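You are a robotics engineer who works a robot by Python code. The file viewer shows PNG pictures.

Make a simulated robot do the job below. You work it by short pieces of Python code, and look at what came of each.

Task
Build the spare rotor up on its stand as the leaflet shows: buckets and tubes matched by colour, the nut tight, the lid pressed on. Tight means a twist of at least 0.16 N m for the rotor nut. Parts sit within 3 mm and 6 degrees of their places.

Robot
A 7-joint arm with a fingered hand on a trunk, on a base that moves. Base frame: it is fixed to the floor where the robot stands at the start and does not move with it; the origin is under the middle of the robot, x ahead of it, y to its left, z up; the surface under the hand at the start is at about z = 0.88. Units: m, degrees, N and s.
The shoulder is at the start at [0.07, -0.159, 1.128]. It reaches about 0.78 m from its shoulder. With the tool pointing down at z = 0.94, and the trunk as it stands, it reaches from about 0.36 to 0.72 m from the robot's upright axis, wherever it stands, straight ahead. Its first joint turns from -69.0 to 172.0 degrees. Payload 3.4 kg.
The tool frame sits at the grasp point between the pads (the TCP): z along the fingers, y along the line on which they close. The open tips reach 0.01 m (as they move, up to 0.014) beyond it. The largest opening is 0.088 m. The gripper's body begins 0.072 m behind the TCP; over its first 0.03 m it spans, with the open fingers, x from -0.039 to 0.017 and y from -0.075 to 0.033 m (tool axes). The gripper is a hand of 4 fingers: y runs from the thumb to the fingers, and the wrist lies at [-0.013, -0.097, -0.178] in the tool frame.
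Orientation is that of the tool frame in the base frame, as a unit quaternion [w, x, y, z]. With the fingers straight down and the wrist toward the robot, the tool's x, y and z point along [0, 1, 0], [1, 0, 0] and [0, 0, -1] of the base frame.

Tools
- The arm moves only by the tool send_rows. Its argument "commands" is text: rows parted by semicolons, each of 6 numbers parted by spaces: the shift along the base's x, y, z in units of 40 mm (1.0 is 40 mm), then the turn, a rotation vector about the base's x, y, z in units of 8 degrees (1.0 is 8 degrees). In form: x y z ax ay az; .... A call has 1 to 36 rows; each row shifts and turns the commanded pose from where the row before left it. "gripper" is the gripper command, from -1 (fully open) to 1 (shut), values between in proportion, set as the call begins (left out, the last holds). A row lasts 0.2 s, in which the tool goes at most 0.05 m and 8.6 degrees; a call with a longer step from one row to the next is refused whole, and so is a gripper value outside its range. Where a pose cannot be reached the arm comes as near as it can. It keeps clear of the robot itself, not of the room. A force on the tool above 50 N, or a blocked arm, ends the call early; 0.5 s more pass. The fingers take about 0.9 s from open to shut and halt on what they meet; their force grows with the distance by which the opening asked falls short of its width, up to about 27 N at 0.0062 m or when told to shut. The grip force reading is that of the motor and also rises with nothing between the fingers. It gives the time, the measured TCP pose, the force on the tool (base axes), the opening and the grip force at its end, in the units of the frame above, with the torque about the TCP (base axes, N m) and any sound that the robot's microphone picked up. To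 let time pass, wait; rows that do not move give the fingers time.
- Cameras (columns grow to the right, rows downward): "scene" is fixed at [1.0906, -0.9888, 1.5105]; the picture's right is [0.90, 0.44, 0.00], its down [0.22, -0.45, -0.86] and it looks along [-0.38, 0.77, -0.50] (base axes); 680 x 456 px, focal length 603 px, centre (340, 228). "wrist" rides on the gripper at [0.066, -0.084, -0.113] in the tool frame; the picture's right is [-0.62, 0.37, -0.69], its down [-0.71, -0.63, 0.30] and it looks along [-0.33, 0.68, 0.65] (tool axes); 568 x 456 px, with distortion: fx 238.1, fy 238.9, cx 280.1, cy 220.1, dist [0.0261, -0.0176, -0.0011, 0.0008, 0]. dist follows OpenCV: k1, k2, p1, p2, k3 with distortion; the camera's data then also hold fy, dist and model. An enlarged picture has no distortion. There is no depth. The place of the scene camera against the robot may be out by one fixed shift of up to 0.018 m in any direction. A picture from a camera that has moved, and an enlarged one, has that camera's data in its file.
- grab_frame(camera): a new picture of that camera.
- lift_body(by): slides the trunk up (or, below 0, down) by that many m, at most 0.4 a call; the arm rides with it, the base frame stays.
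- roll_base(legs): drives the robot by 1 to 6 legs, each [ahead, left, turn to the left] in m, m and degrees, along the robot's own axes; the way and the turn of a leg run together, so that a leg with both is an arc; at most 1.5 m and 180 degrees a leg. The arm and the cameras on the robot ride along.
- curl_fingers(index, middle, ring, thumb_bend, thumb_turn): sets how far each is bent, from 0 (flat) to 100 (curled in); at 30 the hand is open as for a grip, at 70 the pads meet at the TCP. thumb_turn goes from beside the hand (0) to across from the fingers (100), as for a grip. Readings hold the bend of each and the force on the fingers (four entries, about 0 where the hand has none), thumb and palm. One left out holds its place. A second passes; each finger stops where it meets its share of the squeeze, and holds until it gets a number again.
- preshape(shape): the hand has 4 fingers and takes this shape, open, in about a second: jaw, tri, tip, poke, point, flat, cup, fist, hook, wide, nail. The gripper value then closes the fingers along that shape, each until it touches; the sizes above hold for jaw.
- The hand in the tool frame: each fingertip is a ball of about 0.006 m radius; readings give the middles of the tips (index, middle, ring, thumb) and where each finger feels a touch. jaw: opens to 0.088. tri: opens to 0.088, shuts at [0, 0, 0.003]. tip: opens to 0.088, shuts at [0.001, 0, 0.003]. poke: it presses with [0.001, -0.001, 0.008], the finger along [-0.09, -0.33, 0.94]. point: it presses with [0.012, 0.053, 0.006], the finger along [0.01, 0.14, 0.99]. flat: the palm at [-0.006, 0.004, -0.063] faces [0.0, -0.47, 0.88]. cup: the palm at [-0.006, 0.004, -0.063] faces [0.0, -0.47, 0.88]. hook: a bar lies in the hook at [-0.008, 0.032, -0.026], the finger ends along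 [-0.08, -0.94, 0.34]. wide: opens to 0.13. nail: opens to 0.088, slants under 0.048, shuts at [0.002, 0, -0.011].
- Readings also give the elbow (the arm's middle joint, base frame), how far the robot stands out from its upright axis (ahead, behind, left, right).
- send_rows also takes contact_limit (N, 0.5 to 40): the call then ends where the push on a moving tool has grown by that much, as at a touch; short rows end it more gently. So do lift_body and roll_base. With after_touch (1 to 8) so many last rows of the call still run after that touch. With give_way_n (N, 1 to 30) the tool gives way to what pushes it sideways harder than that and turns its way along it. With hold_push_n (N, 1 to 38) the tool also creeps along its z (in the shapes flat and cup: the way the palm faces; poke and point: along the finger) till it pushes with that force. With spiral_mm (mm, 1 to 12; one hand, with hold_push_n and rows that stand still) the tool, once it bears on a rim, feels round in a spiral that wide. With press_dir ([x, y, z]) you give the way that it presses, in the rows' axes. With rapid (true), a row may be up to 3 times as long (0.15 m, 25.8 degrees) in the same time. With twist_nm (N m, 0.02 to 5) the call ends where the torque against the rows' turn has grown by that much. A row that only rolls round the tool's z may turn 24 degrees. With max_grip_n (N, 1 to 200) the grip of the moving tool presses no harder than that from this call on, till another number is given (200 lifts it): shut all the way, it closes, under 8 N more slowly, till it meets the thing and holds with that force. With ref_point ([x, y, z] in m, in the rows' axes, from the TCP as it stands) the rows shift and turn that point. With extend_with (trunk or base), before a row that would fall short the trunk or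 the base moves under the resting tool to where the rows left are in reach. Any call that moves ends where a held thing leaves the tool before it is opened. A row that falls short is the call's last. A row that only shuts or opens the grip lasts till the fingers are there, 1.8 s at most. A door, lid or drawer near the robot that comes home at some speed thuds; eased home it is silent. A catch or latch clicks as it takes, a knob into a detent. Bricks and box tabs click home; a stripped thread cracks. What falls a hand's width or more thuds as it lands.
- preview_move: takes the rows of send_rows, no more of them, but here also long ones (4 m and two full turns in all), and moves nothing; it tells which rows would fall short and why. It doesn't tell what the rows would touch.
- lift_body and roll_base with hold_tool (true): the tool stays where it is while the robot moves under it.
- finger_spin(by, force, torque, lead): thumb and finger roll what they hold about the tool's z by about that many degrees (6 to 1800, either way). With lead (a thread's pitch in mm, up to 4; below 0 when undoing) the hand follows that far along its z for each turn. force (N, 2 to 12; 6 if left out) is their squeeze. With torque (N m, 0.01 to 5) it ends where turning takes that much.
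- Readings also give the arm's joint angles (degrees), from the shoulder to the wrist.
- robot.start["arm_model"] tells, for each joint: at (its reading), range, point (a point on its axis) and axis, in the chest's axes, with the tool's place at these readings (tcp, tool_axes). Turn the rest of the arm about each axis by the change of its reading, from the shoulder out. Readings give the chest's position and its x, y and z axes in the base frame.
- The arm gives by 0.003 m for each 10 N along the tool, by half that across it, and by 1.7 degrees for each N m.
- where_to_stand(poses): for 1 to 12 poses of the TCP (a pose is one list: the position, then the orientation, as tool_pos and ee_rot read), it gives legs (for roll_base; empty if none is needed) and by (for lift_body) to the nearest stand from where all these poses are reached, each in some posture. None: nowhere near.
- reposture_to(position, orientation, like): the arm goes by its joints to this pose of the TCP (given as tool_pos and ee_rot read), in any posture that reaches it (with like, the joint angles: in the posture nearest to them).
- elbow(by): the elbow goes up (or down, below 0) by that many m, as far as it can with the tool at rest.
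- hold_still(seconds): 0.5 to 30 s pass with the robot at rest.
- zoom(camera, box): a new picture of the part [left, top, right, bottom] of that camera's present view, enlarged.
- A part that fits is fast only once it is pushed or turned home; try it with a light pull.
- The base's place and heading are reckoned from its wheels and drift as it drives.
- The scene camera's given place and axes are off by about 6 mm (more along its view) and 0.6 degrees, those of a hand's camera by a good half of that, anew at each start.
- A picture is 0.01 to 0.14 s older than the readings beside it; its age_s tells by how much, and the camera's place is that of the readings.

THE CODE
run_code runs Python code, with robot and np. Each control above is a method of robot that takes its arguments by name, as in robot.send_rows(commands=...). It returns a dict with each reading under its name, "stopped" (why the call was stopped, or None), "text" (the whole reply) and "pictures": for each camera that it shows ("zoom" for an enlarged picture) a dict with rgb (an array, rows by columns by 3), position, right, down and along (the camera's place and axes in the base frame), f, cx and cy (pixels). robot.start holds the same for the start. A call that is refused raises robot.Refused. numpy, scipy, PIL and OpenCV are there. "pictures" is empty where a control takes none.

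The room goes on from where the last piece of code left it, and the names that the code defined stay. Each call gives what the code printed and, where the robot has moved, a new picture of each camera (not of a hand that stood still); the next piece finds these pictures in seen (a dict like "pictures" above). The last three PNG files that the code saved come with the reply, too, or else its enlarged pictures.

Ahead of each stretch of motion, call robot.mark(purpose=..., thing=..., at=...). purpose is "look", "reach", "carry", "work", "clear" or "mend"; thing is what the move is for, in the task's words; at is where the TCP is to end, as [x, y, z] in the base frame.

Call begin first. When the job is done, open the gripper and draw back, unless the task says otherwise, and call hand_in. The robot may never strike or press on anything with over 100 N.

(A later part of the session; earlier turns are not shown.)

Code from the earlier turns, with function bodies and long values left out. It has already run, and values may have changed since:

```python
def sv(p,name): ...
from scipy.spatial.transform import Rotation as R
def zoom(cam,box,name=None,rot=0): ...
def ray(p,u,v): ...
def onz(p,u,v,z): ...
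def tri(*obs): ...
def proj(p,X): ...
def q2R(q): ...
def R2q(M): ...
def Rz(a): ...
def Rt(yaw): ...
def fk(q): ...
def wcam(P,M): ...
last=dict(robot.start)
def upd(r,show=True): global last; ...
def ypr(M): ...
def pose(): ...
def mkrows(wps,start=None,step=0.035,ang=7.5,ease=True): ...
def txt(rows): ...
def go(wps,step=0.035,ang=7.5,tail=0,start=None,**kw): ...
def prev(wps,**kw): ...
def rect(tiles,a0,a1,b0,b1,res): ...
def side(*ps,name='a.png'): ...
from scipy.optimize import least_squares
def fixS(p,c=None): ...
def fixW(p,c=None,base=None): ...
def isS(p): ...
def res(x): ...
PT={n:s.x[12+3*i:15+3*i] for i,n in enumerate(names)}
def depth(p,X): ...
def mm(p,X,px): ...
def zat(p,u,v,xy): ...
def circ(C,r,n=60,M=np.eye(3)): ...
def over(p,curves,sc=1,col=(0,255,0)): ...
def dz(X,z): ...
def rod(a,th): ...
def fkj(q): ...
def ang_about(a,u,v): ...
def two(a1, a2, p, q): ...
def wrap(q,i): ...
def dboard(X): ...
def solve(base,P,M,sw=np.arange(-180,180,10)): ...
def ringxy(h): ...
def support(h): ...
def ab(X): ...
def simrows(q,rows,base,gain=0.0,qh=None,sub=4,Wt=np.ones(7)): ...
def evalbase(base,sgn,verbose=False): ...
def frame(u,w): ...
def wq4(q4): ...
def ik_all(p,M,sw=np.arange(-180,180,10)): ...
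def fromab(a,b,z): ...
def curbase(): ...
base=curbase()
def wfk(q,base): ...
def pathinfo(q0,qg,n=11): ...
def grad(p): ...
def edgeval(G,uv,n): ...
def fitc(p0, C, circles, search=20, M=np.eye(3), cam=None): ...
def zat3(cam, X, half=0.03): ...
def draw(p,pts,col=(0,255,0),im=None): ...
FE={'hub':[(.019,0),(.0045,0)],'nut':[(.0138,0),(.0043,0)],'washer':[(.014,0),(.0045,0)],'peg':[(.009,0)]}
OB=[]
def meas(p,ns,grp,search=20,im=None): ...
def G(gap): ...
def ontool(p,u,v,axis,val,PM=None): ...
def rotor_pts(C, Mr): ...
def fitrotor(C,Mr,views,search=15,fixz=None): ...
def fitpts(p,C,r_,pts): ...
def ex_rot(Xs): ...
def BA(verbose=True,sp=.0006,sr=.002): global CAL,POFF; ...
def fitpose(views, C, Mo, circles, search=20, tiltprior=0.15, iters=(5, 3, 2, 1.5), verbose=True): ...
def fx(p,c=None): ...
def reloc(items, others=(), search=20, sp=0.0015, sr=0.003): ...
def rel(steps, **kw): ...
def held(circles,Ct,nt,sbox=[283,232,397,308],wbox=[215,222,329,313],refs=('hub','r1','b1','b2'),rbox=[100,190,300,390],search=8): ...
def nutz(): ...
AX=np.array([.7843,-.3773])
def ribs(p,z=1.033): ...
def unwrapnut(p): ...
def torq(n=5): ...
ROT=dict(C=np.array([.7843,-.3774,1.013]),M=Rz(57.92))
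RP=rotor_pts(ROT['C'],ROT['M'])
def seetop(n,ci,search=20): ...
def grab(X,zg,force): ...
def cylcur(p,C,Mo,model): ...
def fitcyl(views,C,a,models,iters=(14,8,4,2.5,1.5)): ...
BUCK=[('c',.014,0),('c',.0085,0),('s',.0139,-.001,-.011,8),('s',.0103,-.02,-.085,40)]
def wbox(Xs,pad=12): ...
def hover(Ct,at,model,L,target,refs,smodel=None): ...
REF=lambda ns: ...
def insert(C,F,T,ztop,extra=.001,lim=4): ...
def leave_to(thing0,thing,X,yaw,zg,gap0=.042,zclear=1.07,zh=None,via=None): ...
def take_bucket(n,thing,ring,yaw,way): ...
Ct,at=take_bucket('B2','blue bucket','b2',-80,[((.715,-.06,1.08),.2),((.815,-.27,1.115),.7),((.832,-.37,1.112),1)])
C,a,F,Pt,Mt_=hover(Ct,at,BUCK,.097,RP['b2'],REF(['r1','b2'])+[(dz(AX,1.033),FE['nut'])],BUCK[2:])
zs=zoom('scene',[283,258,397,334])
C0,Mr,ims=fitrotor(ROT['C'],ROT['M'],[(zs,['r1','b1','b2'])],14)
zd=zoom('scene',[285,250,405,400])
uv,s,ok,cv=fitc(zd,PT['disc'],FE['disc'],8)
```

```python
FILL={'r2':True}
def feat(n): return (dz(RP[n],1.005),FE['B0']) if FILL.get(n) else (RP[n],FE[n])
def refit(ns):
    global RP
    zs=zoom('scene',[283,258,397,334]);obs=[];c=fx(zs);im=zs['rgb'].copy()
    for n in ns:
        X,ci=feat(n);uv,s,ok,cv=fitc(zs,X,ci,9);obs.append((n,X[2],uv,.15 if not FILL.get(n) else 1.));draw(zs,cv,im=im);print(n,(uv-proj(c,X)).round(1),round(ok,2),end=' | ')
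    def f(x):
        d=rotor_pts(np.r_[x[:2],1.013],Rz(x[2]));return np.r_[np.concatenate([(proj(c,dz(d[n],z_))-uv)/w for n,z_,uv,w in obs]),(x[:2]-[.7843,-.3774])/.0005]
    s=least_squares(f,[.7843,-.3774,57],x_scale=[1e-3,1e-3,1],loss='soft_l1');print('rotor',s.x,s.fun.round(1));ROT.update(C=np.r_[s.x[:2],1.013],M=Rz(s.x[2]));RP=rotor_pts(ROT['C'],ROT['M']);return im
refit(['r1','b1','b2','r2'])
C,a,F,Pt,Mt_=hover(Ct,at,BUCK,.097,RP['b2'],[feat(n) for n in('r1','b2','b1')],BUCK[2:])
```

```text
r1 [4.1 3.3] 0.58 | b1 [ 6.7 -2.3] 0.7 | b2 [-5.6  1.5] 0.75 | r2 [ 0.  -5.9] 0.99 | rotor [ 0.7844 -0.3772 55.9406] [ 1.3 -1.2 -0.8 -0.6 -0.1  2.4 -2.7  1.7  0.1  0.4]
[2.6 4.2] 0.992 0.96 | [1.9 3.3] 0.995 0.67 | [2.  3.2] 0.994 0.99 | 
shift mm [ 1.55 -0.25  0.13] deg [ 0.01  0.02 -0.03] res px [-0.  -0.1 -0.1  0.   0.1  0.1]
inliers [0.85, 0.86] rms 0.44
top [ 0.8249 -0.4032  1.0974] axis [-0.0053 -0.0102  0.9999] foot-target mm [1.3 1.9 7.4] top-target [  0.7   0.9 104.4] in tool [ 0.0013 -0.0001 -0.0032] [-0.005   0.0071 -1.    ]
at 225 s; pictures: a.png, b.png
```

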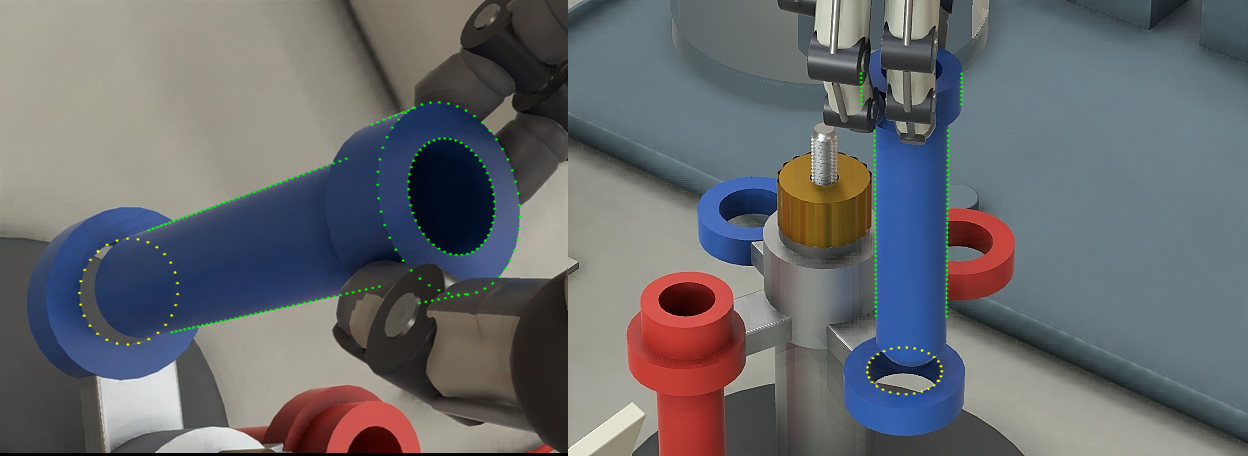

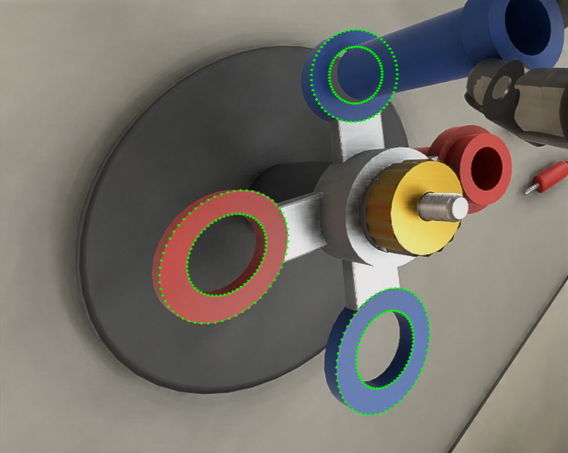

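```python
r=insert(C,F,RP['b2'],1.005,extra=.0005)
zoom('scene',[283,250,403,340],'a.png')
```

```text
t 229.4 stop None P [0.8216, -0.4018, 1.0031] yaw/tilt [-79.8   0.3   0.5] F [0.2, -0.6, -0.3] T [0.01, -0.01, -0.02] gap 0.0216 grip 8.8 ff [4.2, 4.2, 0.0, 0.0, 7.6, 0.1] q [135.3, 73.2, -106.7, 60.7, 42.7, -41.1, 38.7] elb [0.6005, -0.0941, 1.2559]
at 229 s; pictures: scene, wrist, a.png
```

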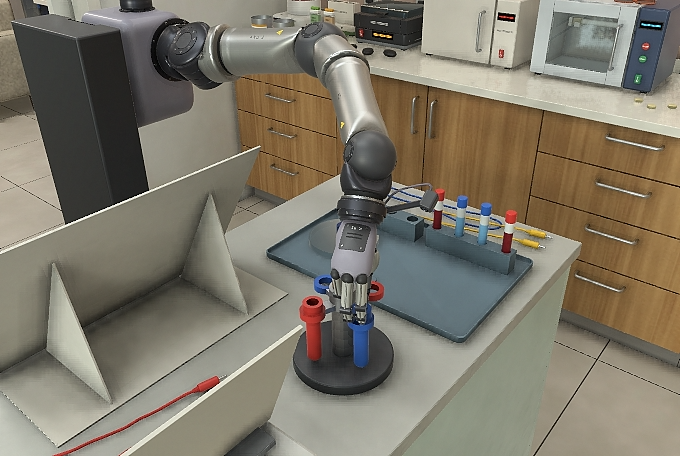

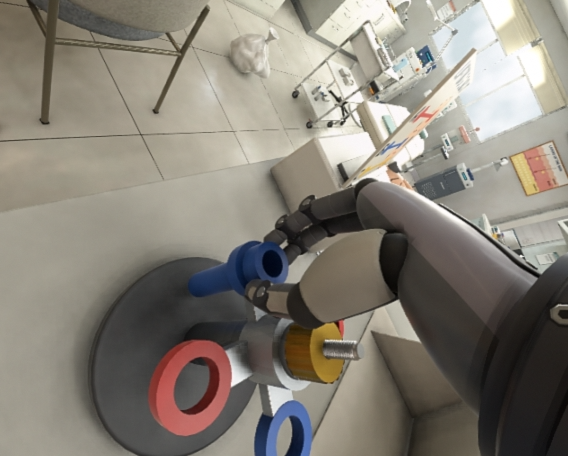

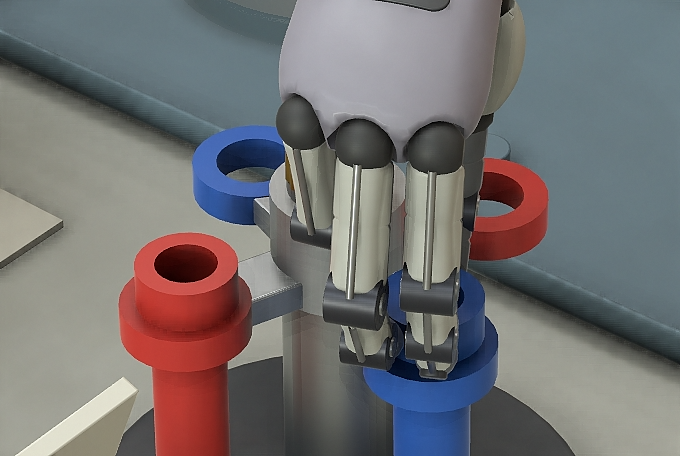

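```python
FILL['b2']=True
leave_to('blue bucket','blue bucket',PT['B1'],-95,.981)
refit(['r1','b1','b2','r2'])
Ct,at=take_bucket('B1','blue bucket','b1',-100,[((.662,-.05,1.08),.2),((.725,-.28,1.112),.9)])
C,a,F,Pt,Mt_=hover(Ct,at,BUCK,.097,RP['b1'],[feat(n) for n in('r1','b1','b2')],BUCK[2:])
```

```text
t 230.8 stop None P [0.8215, -0.4021, 1.0042] yaw/tilt [-79.8   0.2   0.5] F [0.0, -0.1, -0.9] T [-0.01, 0.03, 0.0] gap 0.0418 grip 0.0 ff [0.0, 0.0, 0.1, 0.1, 0.1, 0.0] q [135.3, 73.0, -106.6, 61.0, 42.7, -40.9, 38.6] elb [0.6027, -0.0932, 1.2569]
t 235.8 stop None P [0.6472, 0.0169, 1.0029] yaw/tilt [-95.2   0.3  -0.1] F [-1.2, -0.5, -0.4] T [-0.02, 0.0, -0.01] gap 0.0418 grip 0.1 ff [0.0, 0.0, 0.0, 0.0, 0.0, 0.0] q [101.0, -7.8, -75.4, 112.3, 46.3, -65.6, 84.3] elb [0.3741, 0.2043, 1.2602]
r1 [-2.8 -3.3] 0.94 | b1 [-4.8  0.6] 0.76 | b2 [ 3.9 -4.9] 0.98 | r2 [5.1 0.1] 0.99 | rotor [ 0.7842 -0.3769 57.3983] [-1.  -0.4  1.3  0.3  0.5  2.3 -2.8  1.7 -0.3  1. ]
B1 seen [0.6479 0.0192 0.9825] d mm [-0.5  1.1  0. ] 1.008 0.99
t 236.8 stop None P [0.6487, 0.0176, 0.9831] yaw/tilt [-95.3   0.2  -0.1] F [-0.3, -1.4, -0.1] T [-0.02, -0.02, -0.01] gap 0.0418 grip 0.0 ff [0.1, 0.0, 0.0, 0.0, 0.0, 0.1] q [98.9, -7.2, -73.8, 111.4, 48.5, -64.7, 84.9] elb [0.3775, 0.2048, 1.2517]
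t 238.3 stop None P [0.649, 0.0178, 0.9831] yaw/tilt [-95.2   0.3  -0.1] F [0.3, -0.1, -0.1] T [0.02, 0.01, 0.0] gap 0.0213 grip 6.4 ff [2.8, 3.0, 0.0, 0.1, 5.8, 0.0] q [98.9, -7.2, -73.8, 111.4, 48.5, -64.7, 84.9] elb [0.3775, 0.2048, 1.2517]
[[0.008, 0.0177, 0.0042], [-0.0075, 0.0158, 0.0032], [-0.0212, -0.0058, -0.0492], [0.0006, -0.0173, 0.0021]]
inliers [0.79] rms 0.38
in tool [ 0.0005 -0.0006  0.0004] [-0.0037  0.0092 -1.    ]
t 243.1 stop None P [0.7432, -0.3514, 1.0948] yaw/tilt [-100.2   -0.3    0.1] F [-0.4, -0.2, 0.0] T [-0.02, 0.01, 0.03] gap 0.0205 grip 8.9 ff [5.0, 4.7, 0.0, 0.1, 9.0, 0.1] q [130.2, 52.1, -109.6, 84.6, 36.1, -52.5, 51.9] elb [0.5798, -0.0128, 1.317]
[-3.6 -1.5] 0.998 0.95 | [-3. -1.] 0.997 0.68 | [-2.6  0.7] 0.998 0.98 | 
shift mm [-0.83  0.23  1.4 ] deg [-0.04 -0.08  0.11] res px [ 0.5  0.3 -0.4  0.2 -0.2 -0.6]
inliers [0.8, 0.94] rms 0.5
top [ 0.7445 -0.3516  1.0976] axis [-0.0059 -0.0009  1.    ] foot-target mm [ 1.3 -0.5  7.6] top-target [  0.8  -0.6 104.6] in tool [ 0.0022  0.0001 -0.0013] [-0.0015  0.0081 -1.    ]
at 243 s; pictures: scene, wrist, c.png, a.png, b.png
```

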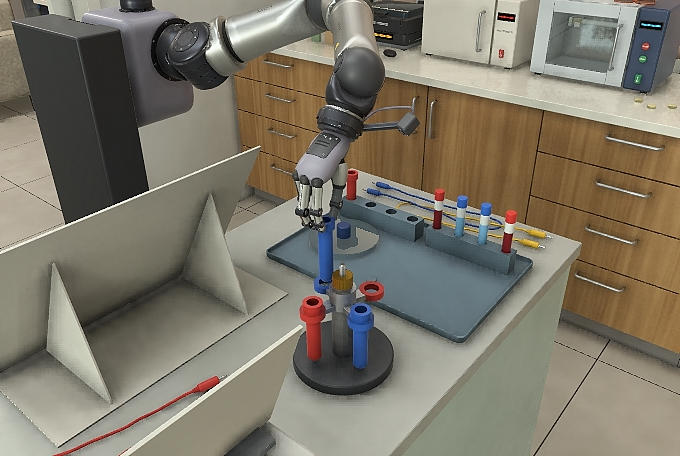

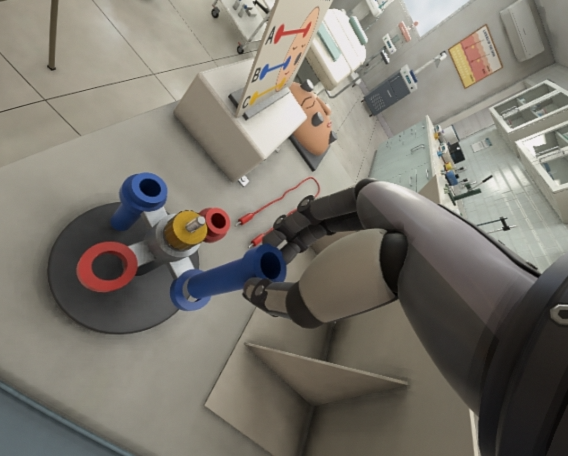

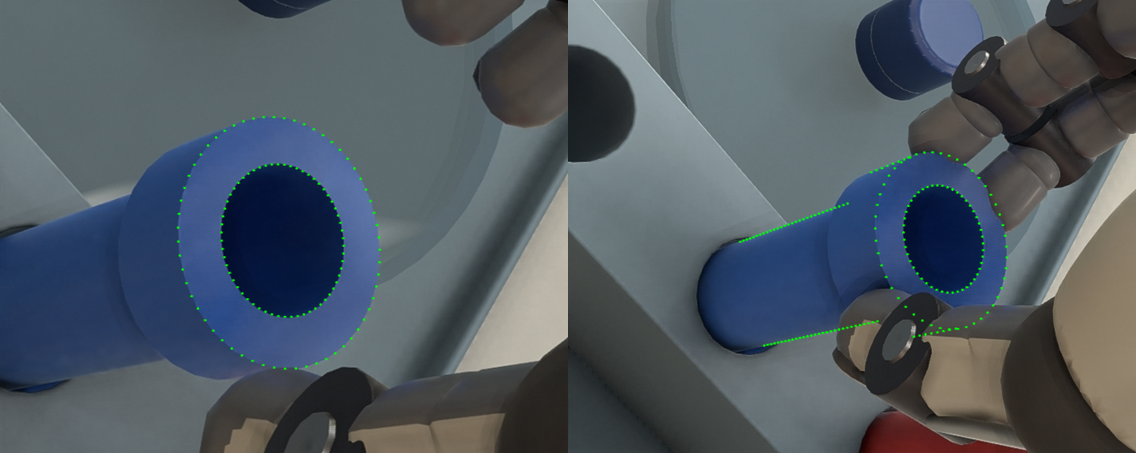

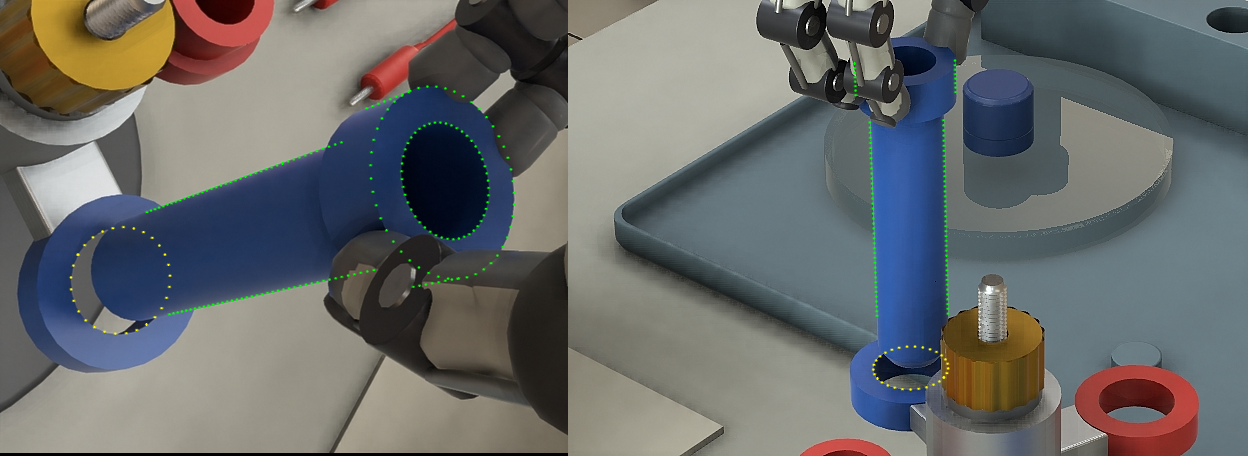

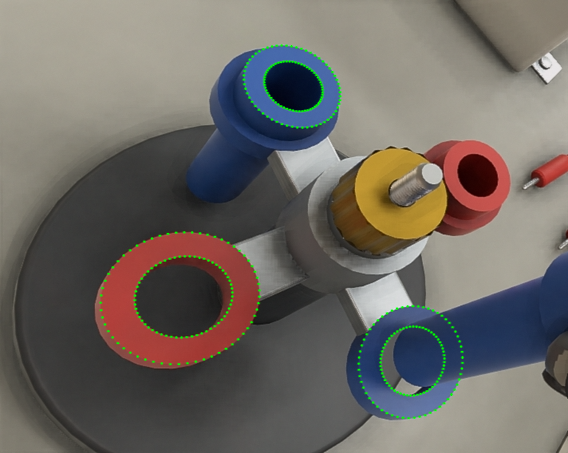

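```python
r=insert(C,F,RP['b1'],1.005,extra=.0005)
zoom('scene',[270,240,390,330],'a.png')
for P_,y in((dz(PT['B0'],1.004),-70),(dz(PT['B0'],1.035),-70),(dz(PT['B0'],1.004),-85),(dz(PT['B0'],1.035),-85),((.63,-.05,1.08),-80),((.66,-.06,1.08),-70)):
    print(P_,y,[(s_,round(mg)) for s_,q,mg,cl,E in solve(base,P_,Rt(y),sw=[-80,-60,-45,-30]) if q[5]<0 and q[1]<90])
```

```text
t 247.8 stop None P [0.741, -0.3513, 1.0054] yaw/tilt [-100.2   -0.3    0.1] F [0.6, 0.2, -0.3] T [-0.02, 0.0, 0.01] gap 0.0199 grip 9.4 ff [5.3, 4.2, 0.0, 0.1, 8.5, 0.0] q [124.7, 57.5, -95.1, 86.3, 35.1, -41.3, 58.3] elb [0.5942, -0.0199, 1.2838]
[0.5994 0.0275 1.004 ] -70 [(-60, 3), (-45, 11), (-30, 14)]
[0.5994 0.0275 1.035 ] -70 [(-60, 1), (-45, 8), (-30, 14)]
[0.5994 0.0275 1.004 ] -85 [(-80, 1), (-60, 7), (-45, 14), (-30, 20)]
[0.5994 0.0275 1.035 ] -85 [(-80, 0), (-60, 5), (-45, 12), (-30, 19)]
(0.63, -0.05, 1.08) -80 [(-80, 11), (-60, 13), (-45, 15), (-30, 15)]
(0.66, -0.06, 1.08) -70 [(-80, 16), (-60, 17), (-45, 17), (-30, 17)]
at 248 s; pictures: scene, wrist, a.png
```

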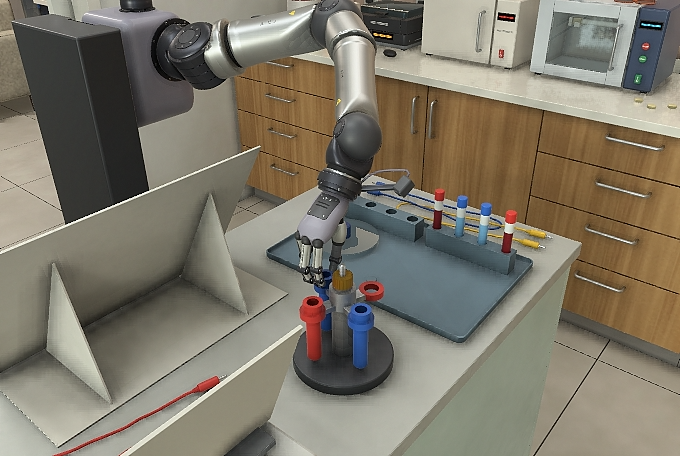

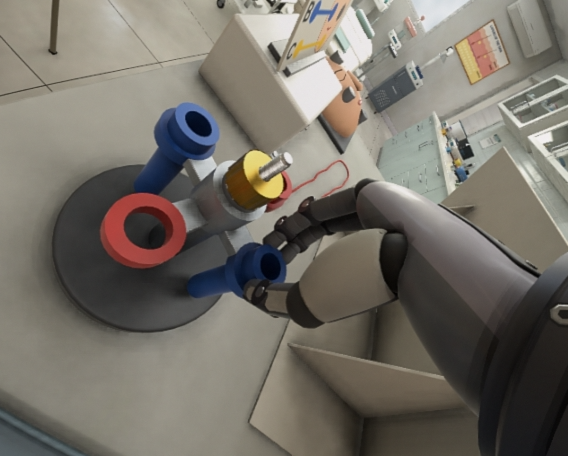

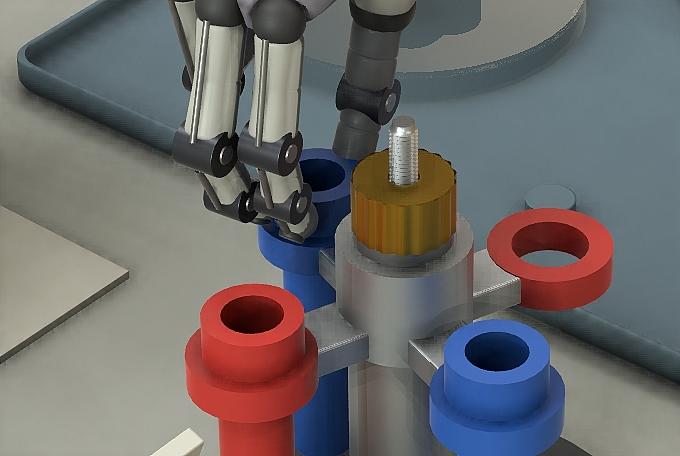

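```python
FILL['b1']=True
leave_to('blue bucket','red bucket',PT['B0'],-85,.981,zclear=1.055)
refit(['r1','b1','b2','r2'])
Ct,at=take_bucket('B0','red bucket','r1',-31,[((.635,-.04,1.075),.15),((.775,-.275,1.112),.85)])
C,a,F,Pt,Mt_=hover(Ct,at,BUCK,.097,RP['r1'],[feat(n) for n in('r1','b1')]+[(dz(AX,1.033),FE['nut'])],BUCK[2:])
```

```text
t 249.2 stop None P [0.741, -0.351, 1.0037] yaw/tilt [-100.    -0.4   -0.1] F [0.2, -0.6, -0.4] T [-0.01, 0.02, -0.01] gap 0.0416 grip 0.1 ff [0.0, 0.1, 0.0, 0.1, 0.0, 0.0] q [124.6, 57.4, -95.0, 86.4, 35.1, -41.3, 58.4] elb [0.5942, -0.0202, 1.2858]
t 253.7 stop None P [0.6003, 0.0279, 1.0068] yaw/tilt [-85.3   0.1  -0.1] F [0.5, -0.4, 0.7] T [0.0, 0.03, -0.03] gap 0.0415 grip 0.0 ff [0.0, 0.1, 0.0, 0.0, 0.0, 0.0] q [108.6, -19.2, -68.8, 124.3, 43.3, -56.4, 81.8] elb [0.3161, 0.2018, 1.2894]
r1 [-0.8 -0.5] 0.97 | b1 [-1.9 -1.4] 0.91 | b2 [ 0.2 -2.8] 0.99 | r2 [ 3.  -1.2] 0.99 | rotor [ 0.784  -0.3768 57.5763] [ 0.1 -0.3  0.9  1.4 -0.1  2.3 -3.2  1.3 -0.6  1.1]
B0 seen [0.6004 0.0282 0.9825] d mm [1.1 0.7 0. ] 1.009 0.95
t 254.7 stop None P [0.5991, 0.0266, 0.9811] yaw/tilt [-85.3   0.1  -0.1] F [0.5, -0.5, -0.2] T [0.0, 0.02, 0.01] gap 0.0415 grip 0.1 ff [0.1, 0.0, 0.0, 0.0, 0.0, 0.0] q [109.0, -16.7, -63.7, 123.8, 43.2, -51.9, 84.9] elb [0.3291, 0.1981, 1.2894]
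t 256.2 stop None P [0.5992, 0.0265, 0.9806] yaw/tilt [-85.3   0.1  -0.1] F [-0.1, 0.0, -0.5] T [-0.01, 0.02, 0.0] gap 0.0197 grip 9.1 ff [3.9, 4.0, 0.0, 0.0, 8.3, 0.0] q [109.0, -16.7, -63.7, 123.8, 43.2, -51.8, 84.8] elb [0.3291, 0.1981, 1.2894]
[[0.0081, 0.0147, 0.0027], [-0.0072, 0.0153, 0.0029], [-0.0214, -0.0053, -0.0493], [-0.0011, -0.0179, 0.0033]]
inliers [0.78] rms 0.34
in tool [ 0.0013 -0.0015 -0.0032] [ 0.0016  0.0122 -0.9999]
t 261.0 stop None P [0.8123, -0.3388, 1.0918] yaw/tilt [-30.8  -0.1  -0.1] F [-1.3, 0.2, -0.8] T [0.02, 0.02, -0.02] gap 0.0192 grip 9.5 ff [4.9, 4.7, 0.0, 0.1, 9.0, 0.0] q [169.7, 45.2, -118.3, 85.5, 60.8, -29.1, -41.4] elb [0.5416, -0.0951, 1.3909]
[1.  0.4] 0.997 0.69 | [-0.5  3.4] 1.001 0.98 | [1.9 1. ] 0.989 0.65 | 
shift mm [ 0.34 -0.73 -1.91] deg [ 0.02 -0.04  0.22] res px [-0.5 -0.2  0.5 -0.3 -0.1  0.5]
inliers [0.52, 0.75] rms 0.66
top [ 0.8112 -0.3382  1.0915] axis [ 0.012  -0.0272  0.9996] foot-target mm [0.3 0.8 1.6] top-target [ 1.5 -1.9 98.5] in tool [ 0.0004 -0.0019 -0.0016] [-0.0176  0.0262 -0.9995]
at 261 s; pictures: scene, wrist, c.png, a.png, b.png
```

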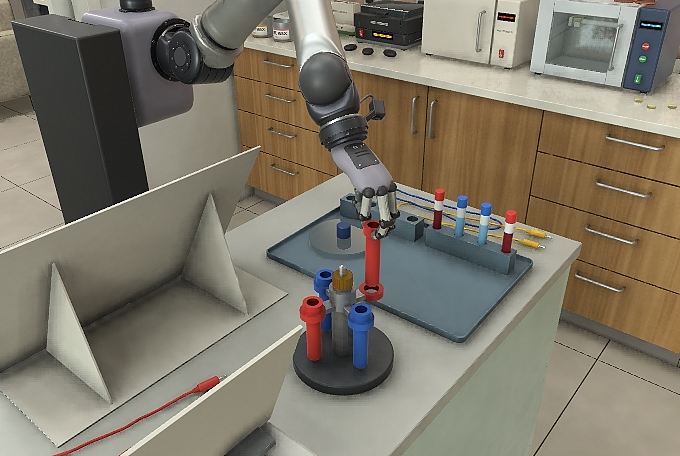

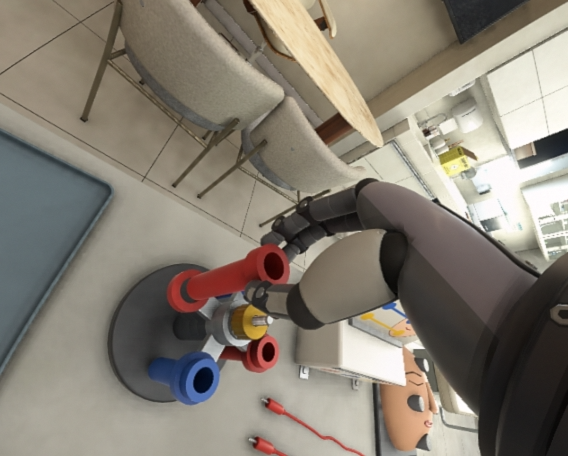

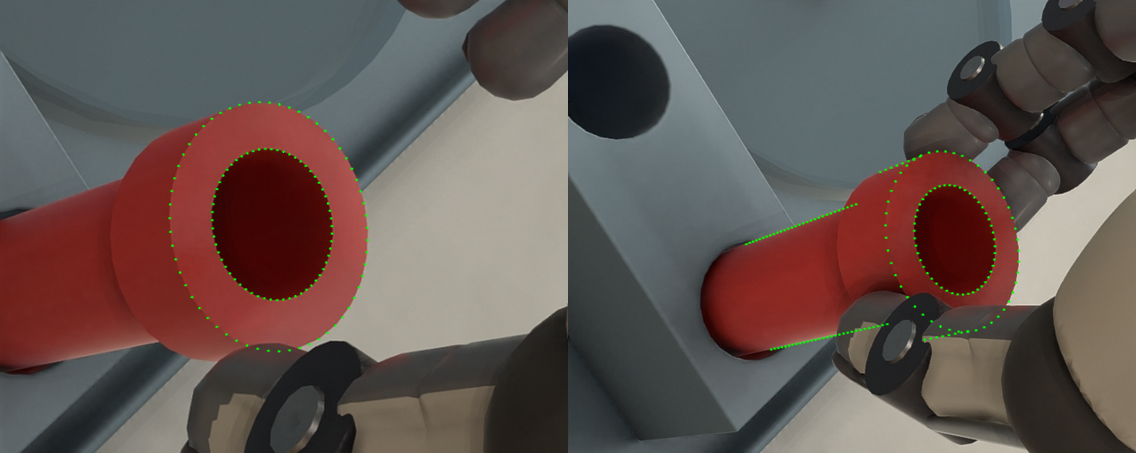

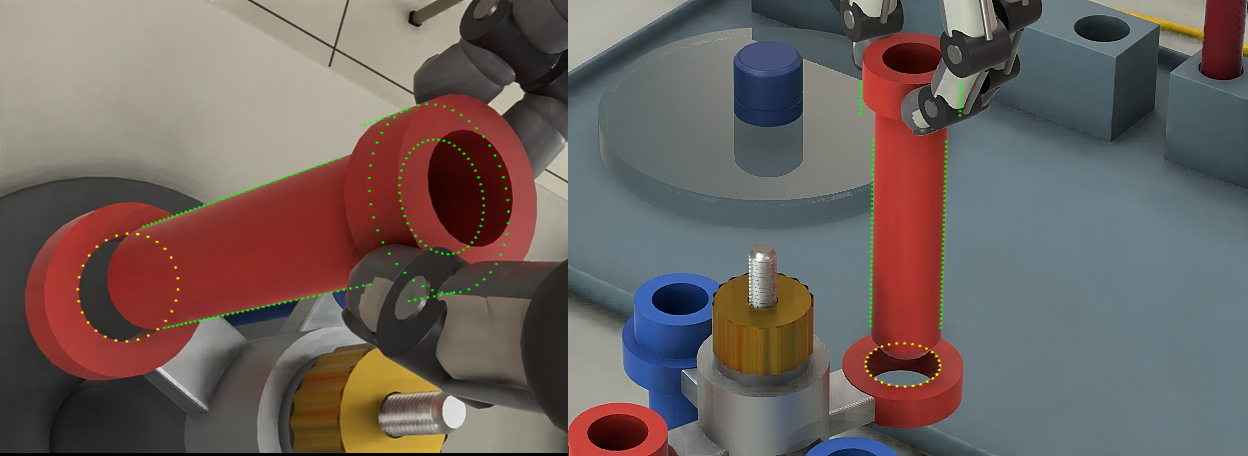

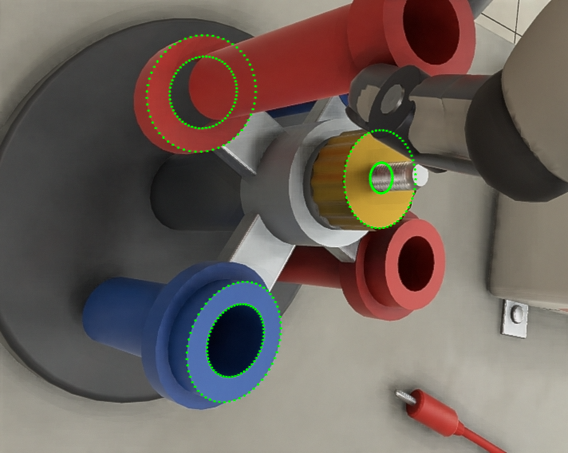

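```python
def hover(Ct,at,model,L,target,refs,smodel=None,topc=None):
    P,M=pose();C=P+M@Ct;a=M@at
    zr=zoom('wrist',wbox([circ(X,.018) for X,ci in refs]));za=zoom('wrist',wbox([circ(C,.015),circ(C-a*L,.012),circ(target,.016)]));zs=zat3('scene',C-a*L*.55,.065)
    Pt,Mt_,im0=reloc([(zr,X,ci) for X,ci in refs],[za],search=12)
    C=Pt+Mt_@Ct;a=Mt_@at
    uv,s,ok,cv=fitc(za,C,topc or FE['B0'],32);o,d=ray(fx(za),*uv);C=o+d*np.linalg.norm(C-o)/s;print('top init',Mt_.T@(C-Pt),round(s,3),round(ok,2))
    C,a,ims=fitcyl([za,zs],C,a,[model,smodel or model])
    F=C-a*L;print('top',C,'axis',a,'foot-target mm',((F-target)*1e3).round(1),'top-target',((C-target)*1e3).round(1),'in tool',Mt_.T@(C-Pt),Mt_.T@a)
    for im,p in zip(ims,(za,zs)): draw(p,proj(fx(p),circ(target,.011 if topc is None else .0085,30)),(255,255,0),im)
    side(*ims,name='a.png');side(im0[0],name='b.png')
    return C,a,F,Pt,Mt_
C,a,F,Pt,Mt_=hover(Ct,at,BUCK,.097,RP['r1'],[feat(n) for n in('r1','b1','r2')],BUCK)
print(last['chest position'],last['fingertips'])
```

```text
[1.  0.3] 0.998 0.69 | [-0.4  3.3] 1.002 0.98 | [-0.1 -0.8] 0.995 0.98 | 
shift mm [ 0.66 -0.2  -0.9 ] deg [-0.13  0.22 -0.07] res px [-1.2  0.2  0.4 -1.6  0.3  1.7]
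top init [-0.0021  0.0017 -0.0035] 0.98 0.69
inliers [0.87, 0.56] rms 0.64
top [ 0.8119 -0.3382  1.0982] axis [ 0.0178 -0.0234  0.9996] foot-target mm [0.4 0.4 8.2] top-target [  2.1  -1.9 105.2] in tool [ 0.0001 -0.0013 -0.0073] [-0.0159  0.0268 -0.9995]
[0.1582, -0.1053, 1.2113] [[0.0081, 0.0147, 0.0027], [-0.0074, 0.0152, 0.0043], [-0.0215, -0.0037, -0.0566], [0.0006, -0.0183, 0.0022]]
at 261 s; pictures: a.png, b.png
```

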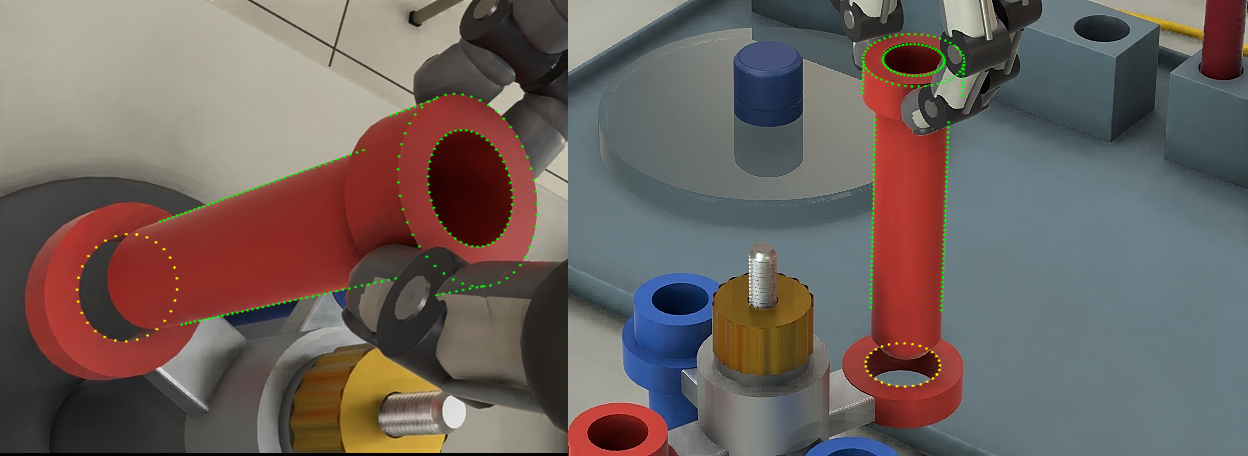

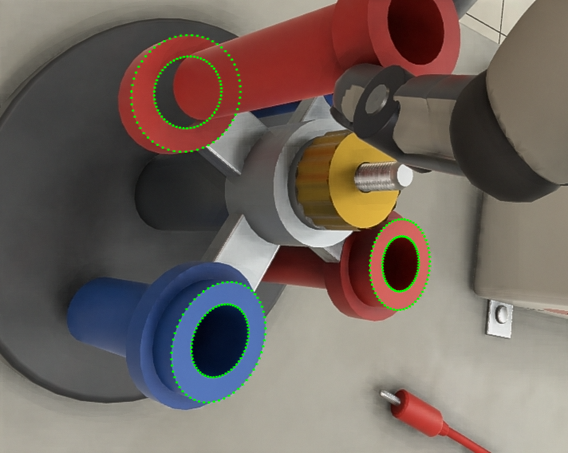

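```python
r=insert(C,F,RP['r1'],1.0095,extra=.0)
zoom('scene',[283,240,403,330],'a.png')
```

```text
t 265.5 stop None P [0.8079, -0.3341, 1.0068] yaw/tilt [-30.8  -0.1  -0.1] F [0.1, -0.5, -1.2] T [0.01, -0.01, 0.0] gap 0.0192 grip 9.2 ff [5.4, 5.9, 0.1, 0.0, 9.2, 0.0] q [150.5, 58.7, -109.7, 88.2, 95.9, -32.7, -62.9] elb [0.5841, -0.0695, 1.325]
at 265 s; pictures: scene, wrist, a.png
```

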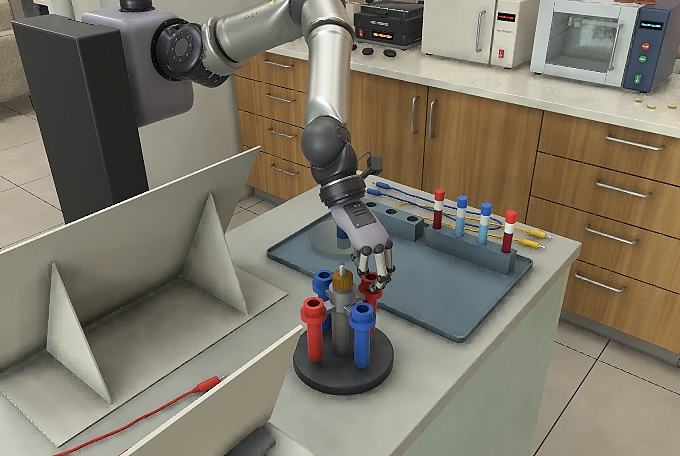

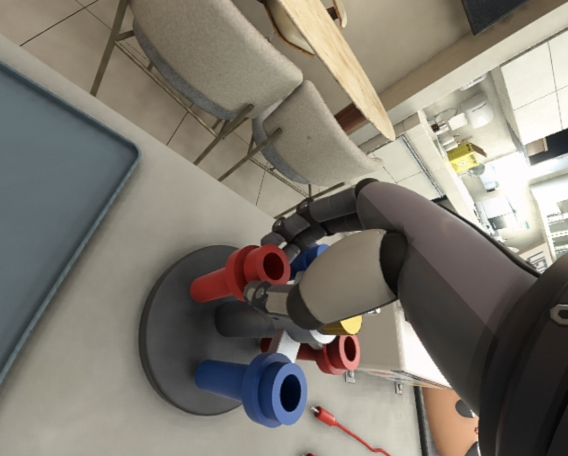

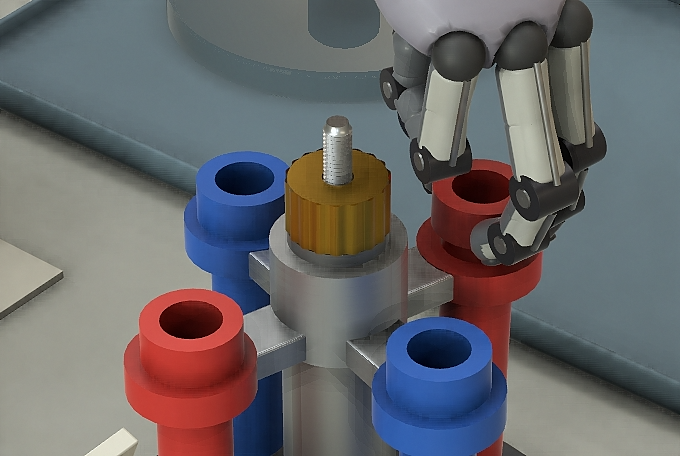

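```python
rel([((0,0,-.0042),2)],contact_limit=3)
FILL['r1']=True
leave_to('red bucket','red tube',PT['T0'],-72,.997,gap0=.040,zclear=1.06)
im=refit(['r1','b1','b2','r2']);side(im,name='c.png')
TUBE=[('c',.0088,-.0004),('s',.0095,-.003,-.017,12),('s',.008,-.024,-.07,30)]
za=zoom('wrist',wbox([circ(PT['T0'],.012),circ(dz(PT['T0'],.93),.01)]));zs=zat3('scene',dz(PT['T0'],.965),.05)
C,a,ims=fitcyl([za,zs],PT['T0'],np.array([0,0,1.]),[TUBE,TUBE],iters=(8,5,3,2));print(C,a,(C-PT['T0'])*1e3);side(*ims,name='a.png')
```

```text
t 266.3 stop None P [0.8076, -0.3366, 1.0005] yaw/tilt [-30.8  -0.   -0.2] F [0.3, -0.6, 0.0] T [-0.05, 0.0, -0.02] gap 0.0192 grip 9.2 ff [5.3, 5.8, 0.0, 0.0, 9.4, 0.0] q [150.6, 59.1, -109.3, 88.1, 96.4, -32.1, -63.5] elb [0.5859, -0.075, 1.3213]
t 267.6 stop None P [0.8081, -0.3365, 1.0005] yaw/tilt [-30.8  -0.1  -0.1] F [-0.7, 0.4, 0.2] T [0.03, -0.01, -0.03] gap 0.0396 grip 0.0 ff [0.1, 0.0, 0.0, 0.0, 0.0, 0.0] q [150.6, 59.2, -109.3, 87.8, 96.3, -32.2, -63.3] elb [0.5859, -0.075, 1.3213]
t 271.5 stop None P [0.8005, -0.011, 1.0274] yaw/tilt [-71.8  -0.3  -0.1] F [-0.2, 0.2, -0.6] T [0.0, -0.01, 0.0] gap 0.04 grip 0.0 ff [0.0, 0.1, 0.1, 0.0, 0.0, 0.0] q [92.0, 14.5, -87.0, 86.9, 57.4, -63.3, 56.7] elb [0.4767, 0.1678, 1.2212]
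r1 [-3.3 -6.1] 0.99 | b1 [-10.4   3. ] 0.93 | b2 [11.1 -5.8] 0.99 | r2 [9.9 5.6] 0.99 | rotor [ 0.7842 -0.3765 61.0058] [-2.  -0.3  1.8  0.1  1.2  0.8 -1.9  0.2 -0.1  1.9]
inliers [0.73, 0.7] rms 0.96
[ 0.801  -0.011   1.0018] [0.0056 0.0258 0.9997] [ 0.3582  0.0534 -0.1962]
at 271 s; pictures: scene, wrist, c.png, a.png
```

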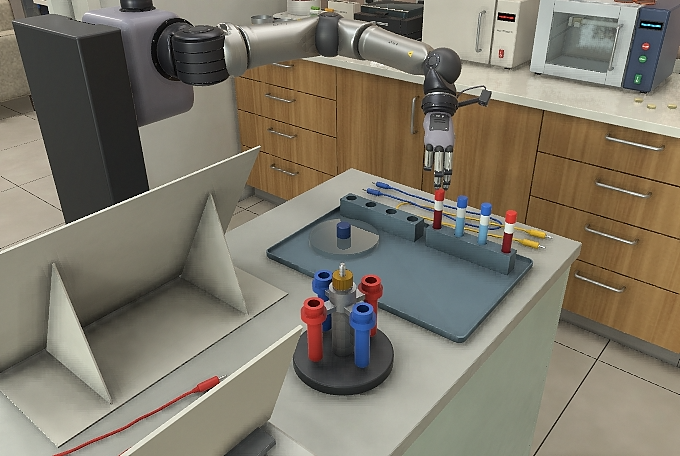

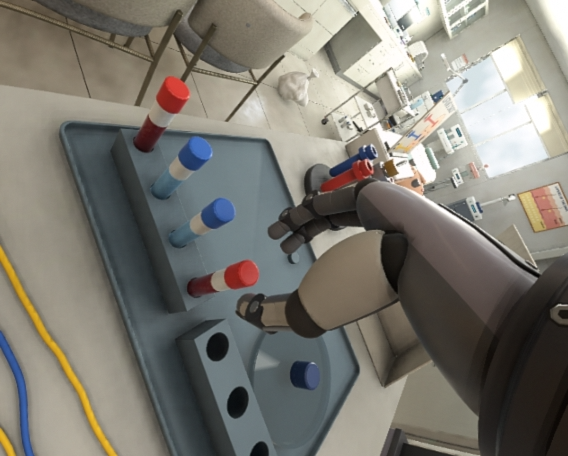

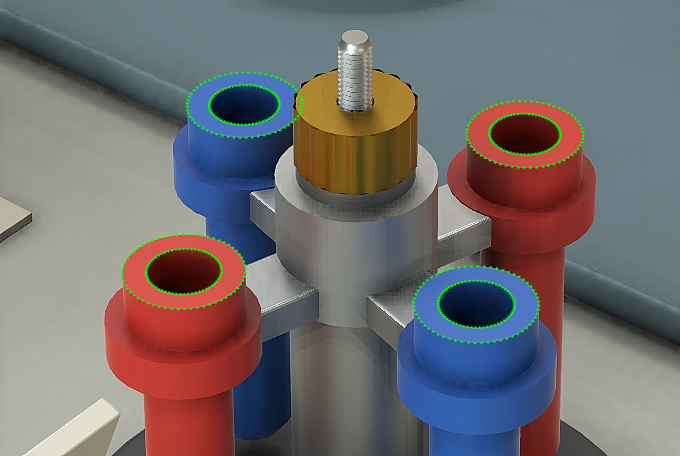

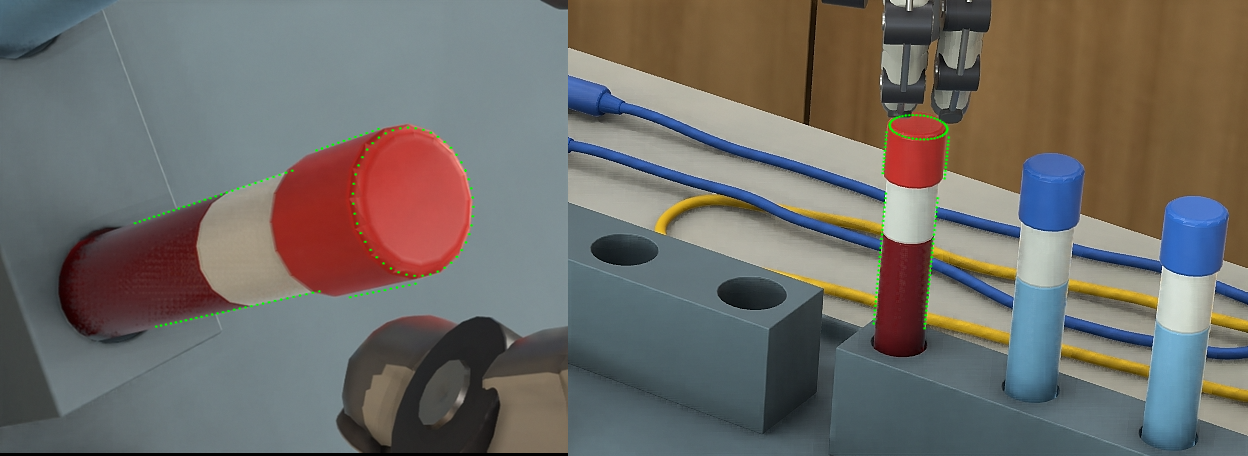

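```python
for rc,rb,rt in((.009,.0075,.0085),(.0091,.0078,.0087),(.009,.0077,.009)):
    TUBE=[('c',rt,-.0005),('s',rc,-.003,-.017,12),('s',rb,-.024,-.07,30)]
    C,a,ims=fitcyl([za,zs],PT['T0'],np.array([0,0,1.]),[TUBE,TUBE],iters=(8,5,3,2));print(rc,rb,rt,C,a)
TUBE=[('c',.0087,-.0005),('s',.009,-.003,-.017,12),('s',.0076,-.024,-.07,30)]
TUBEL=TUBE[:2]+[('s',.0076,-.024,-.105,50)]
def take_tube(n,thing,ring,yaw,way):
    za=zoom('wrist',wbox([circ(PT[n],.012),circ(dz(PT[n],.93),.01)]));zs=zat3('scene',dz(PT[n],.965),.05)
    X,a,ims=fitcyl([za],PT[n],np.array([0,0,1.]),[TUBE],iters=(14,8,5,3,2));o=fx(za)['position'];X=o+(X-o)*(PT[n][2]-o[2])/(X[2]-o[2]);print(n,'seen',X,((X-PT[n])*1e3).round(1),a);im=ims[0]
    assert np.linalg.norm(X-PT[n])<.004
    grab(X,.9965,8)
    P,M=pose();za=zoom('wrist',[165,205,310,321]);C,a,ims=fitcyl([za],dz(X,1.002),a,[TUBE]);Ct=M.T@(C-P);at=M.T@a;print('in tool',Ct,at);side(im,*ims,name='c.png')
    assert last['finger_gap']>.004 and np.abs(Ct[:2]).max()<.005
    Rg=RP[ring];MS=Rt(yaw);Pg=dz(Rg,1.005+.117+.009)-MS@Ct;y0=ypr(M)[0]
    robot.mark(purpose='carry',thing=thing,at=[float(Rg[0]),float(Rg[1]),1.022])
    wps=[(P+[0,0,.054],M,.018)]+[(w[0],Rt(y0+(yaw-y0)*w[1])) for w in way]+[(Pg+[0,.004,.012],MS,.022),(Pg,MS,.012)]
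    r=robot.preview_move(commands=txt(mkrows(wps)))
    if 'every row is in reach' not in r['text']: print(r['text']);raise Exception('reach')
    go(wps,tail=1);return Ct,at
Ct,at=take_tube('T0','red tube','r2',-76,[((.785,-.09,1.11),.2),((.742,-.25,1.145),.7),((.738,-.375,1.145),1)])
```

```text
inliers [0.61, 0.75] rms 1.17
0.009 0.0075 0.0085 [ 0.8011 -0.0111  1.0018] [0.0004 0.0316 0.9995]
inliers [0.76, 0.77] rms 0.93
0.0091 0.0078 0.0087 [ 0.8012 -0.0112  1.0018] [0.0067 0.0107 0.9999]
inliers [0.65, 0.81] rms 0.85
0.009 0.0077 0.009 [ 0.8009 -0.0115  1.0013] [0.0039 0.0027 1.    ]
inliers [0.86] rms 1.2
T0 seen [ 0.8012 -0.0111  1.002 ] [0.5 0.  0. ] [-0.0101 -0.0273  0.9996]
t 272.5 stop None P [0.8016, -0.0115, 0.9948] yaw/tilt [-71.8  -0.3  -0.1] F [-0.2, 0.5, 0.9] T [-0.02, 0.03, 0.01] gap 0.04 grip 0.1 ff [0.0, 0.0, 0.0, 0.1, 0.1, 0.0] q [87.7, 15.1, -83.9, 85.9, 60.8, -61.4, 58.1] elb [0.4765, 0.1647, 1.2039]
t 274.6 stop None P [0.8037, -0.0113, 0.9953] yaw/tilt [-71.8  -0.3  -0.1] F [-0.4, 0.3, -1.0] T [0.01, -0.03, 0.02] gap 0.0107 grip 6.0 ff [3.1, 3.7, 0.0, 0.0, 6.0, 0.0] q [87.7, 15.2, -83.9, 85.8, 60.8, -61.3, 58.1] elb [0.4805, 0.1662, 1.2036]
[[0.0077, 0.0092, 0.0027], [-0.0067, 0.0123, 0.0029], [-0.0212, -0.0048, -0.0517], [0.0, -0.0133, 0.0022]]
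inliers [0.6] rms 0.64
in tool [-0.0022 -0.0025 -0.0098] [-0.0281  0.0355 -0.999 ]
t 279.0 stop None P [0.762, -0.4229, 1.1208] yaw/tilt [-76.3   0.2   0.3] F [-0.5, 0.2, -0.3] T [-0.02, 0.03, 0.01] gap 0.0101 grip 8.3 ff [2.6, 4.9, 0.0, 0.1, 7.2, 0.1] q [135.7, 64.1, -126.2, 77.0, 65.8, -51.5, 9.1] elb [0.5917, -0.0685, 1.3035]
at 279 s; pictures: scene, wrist, c.png
```

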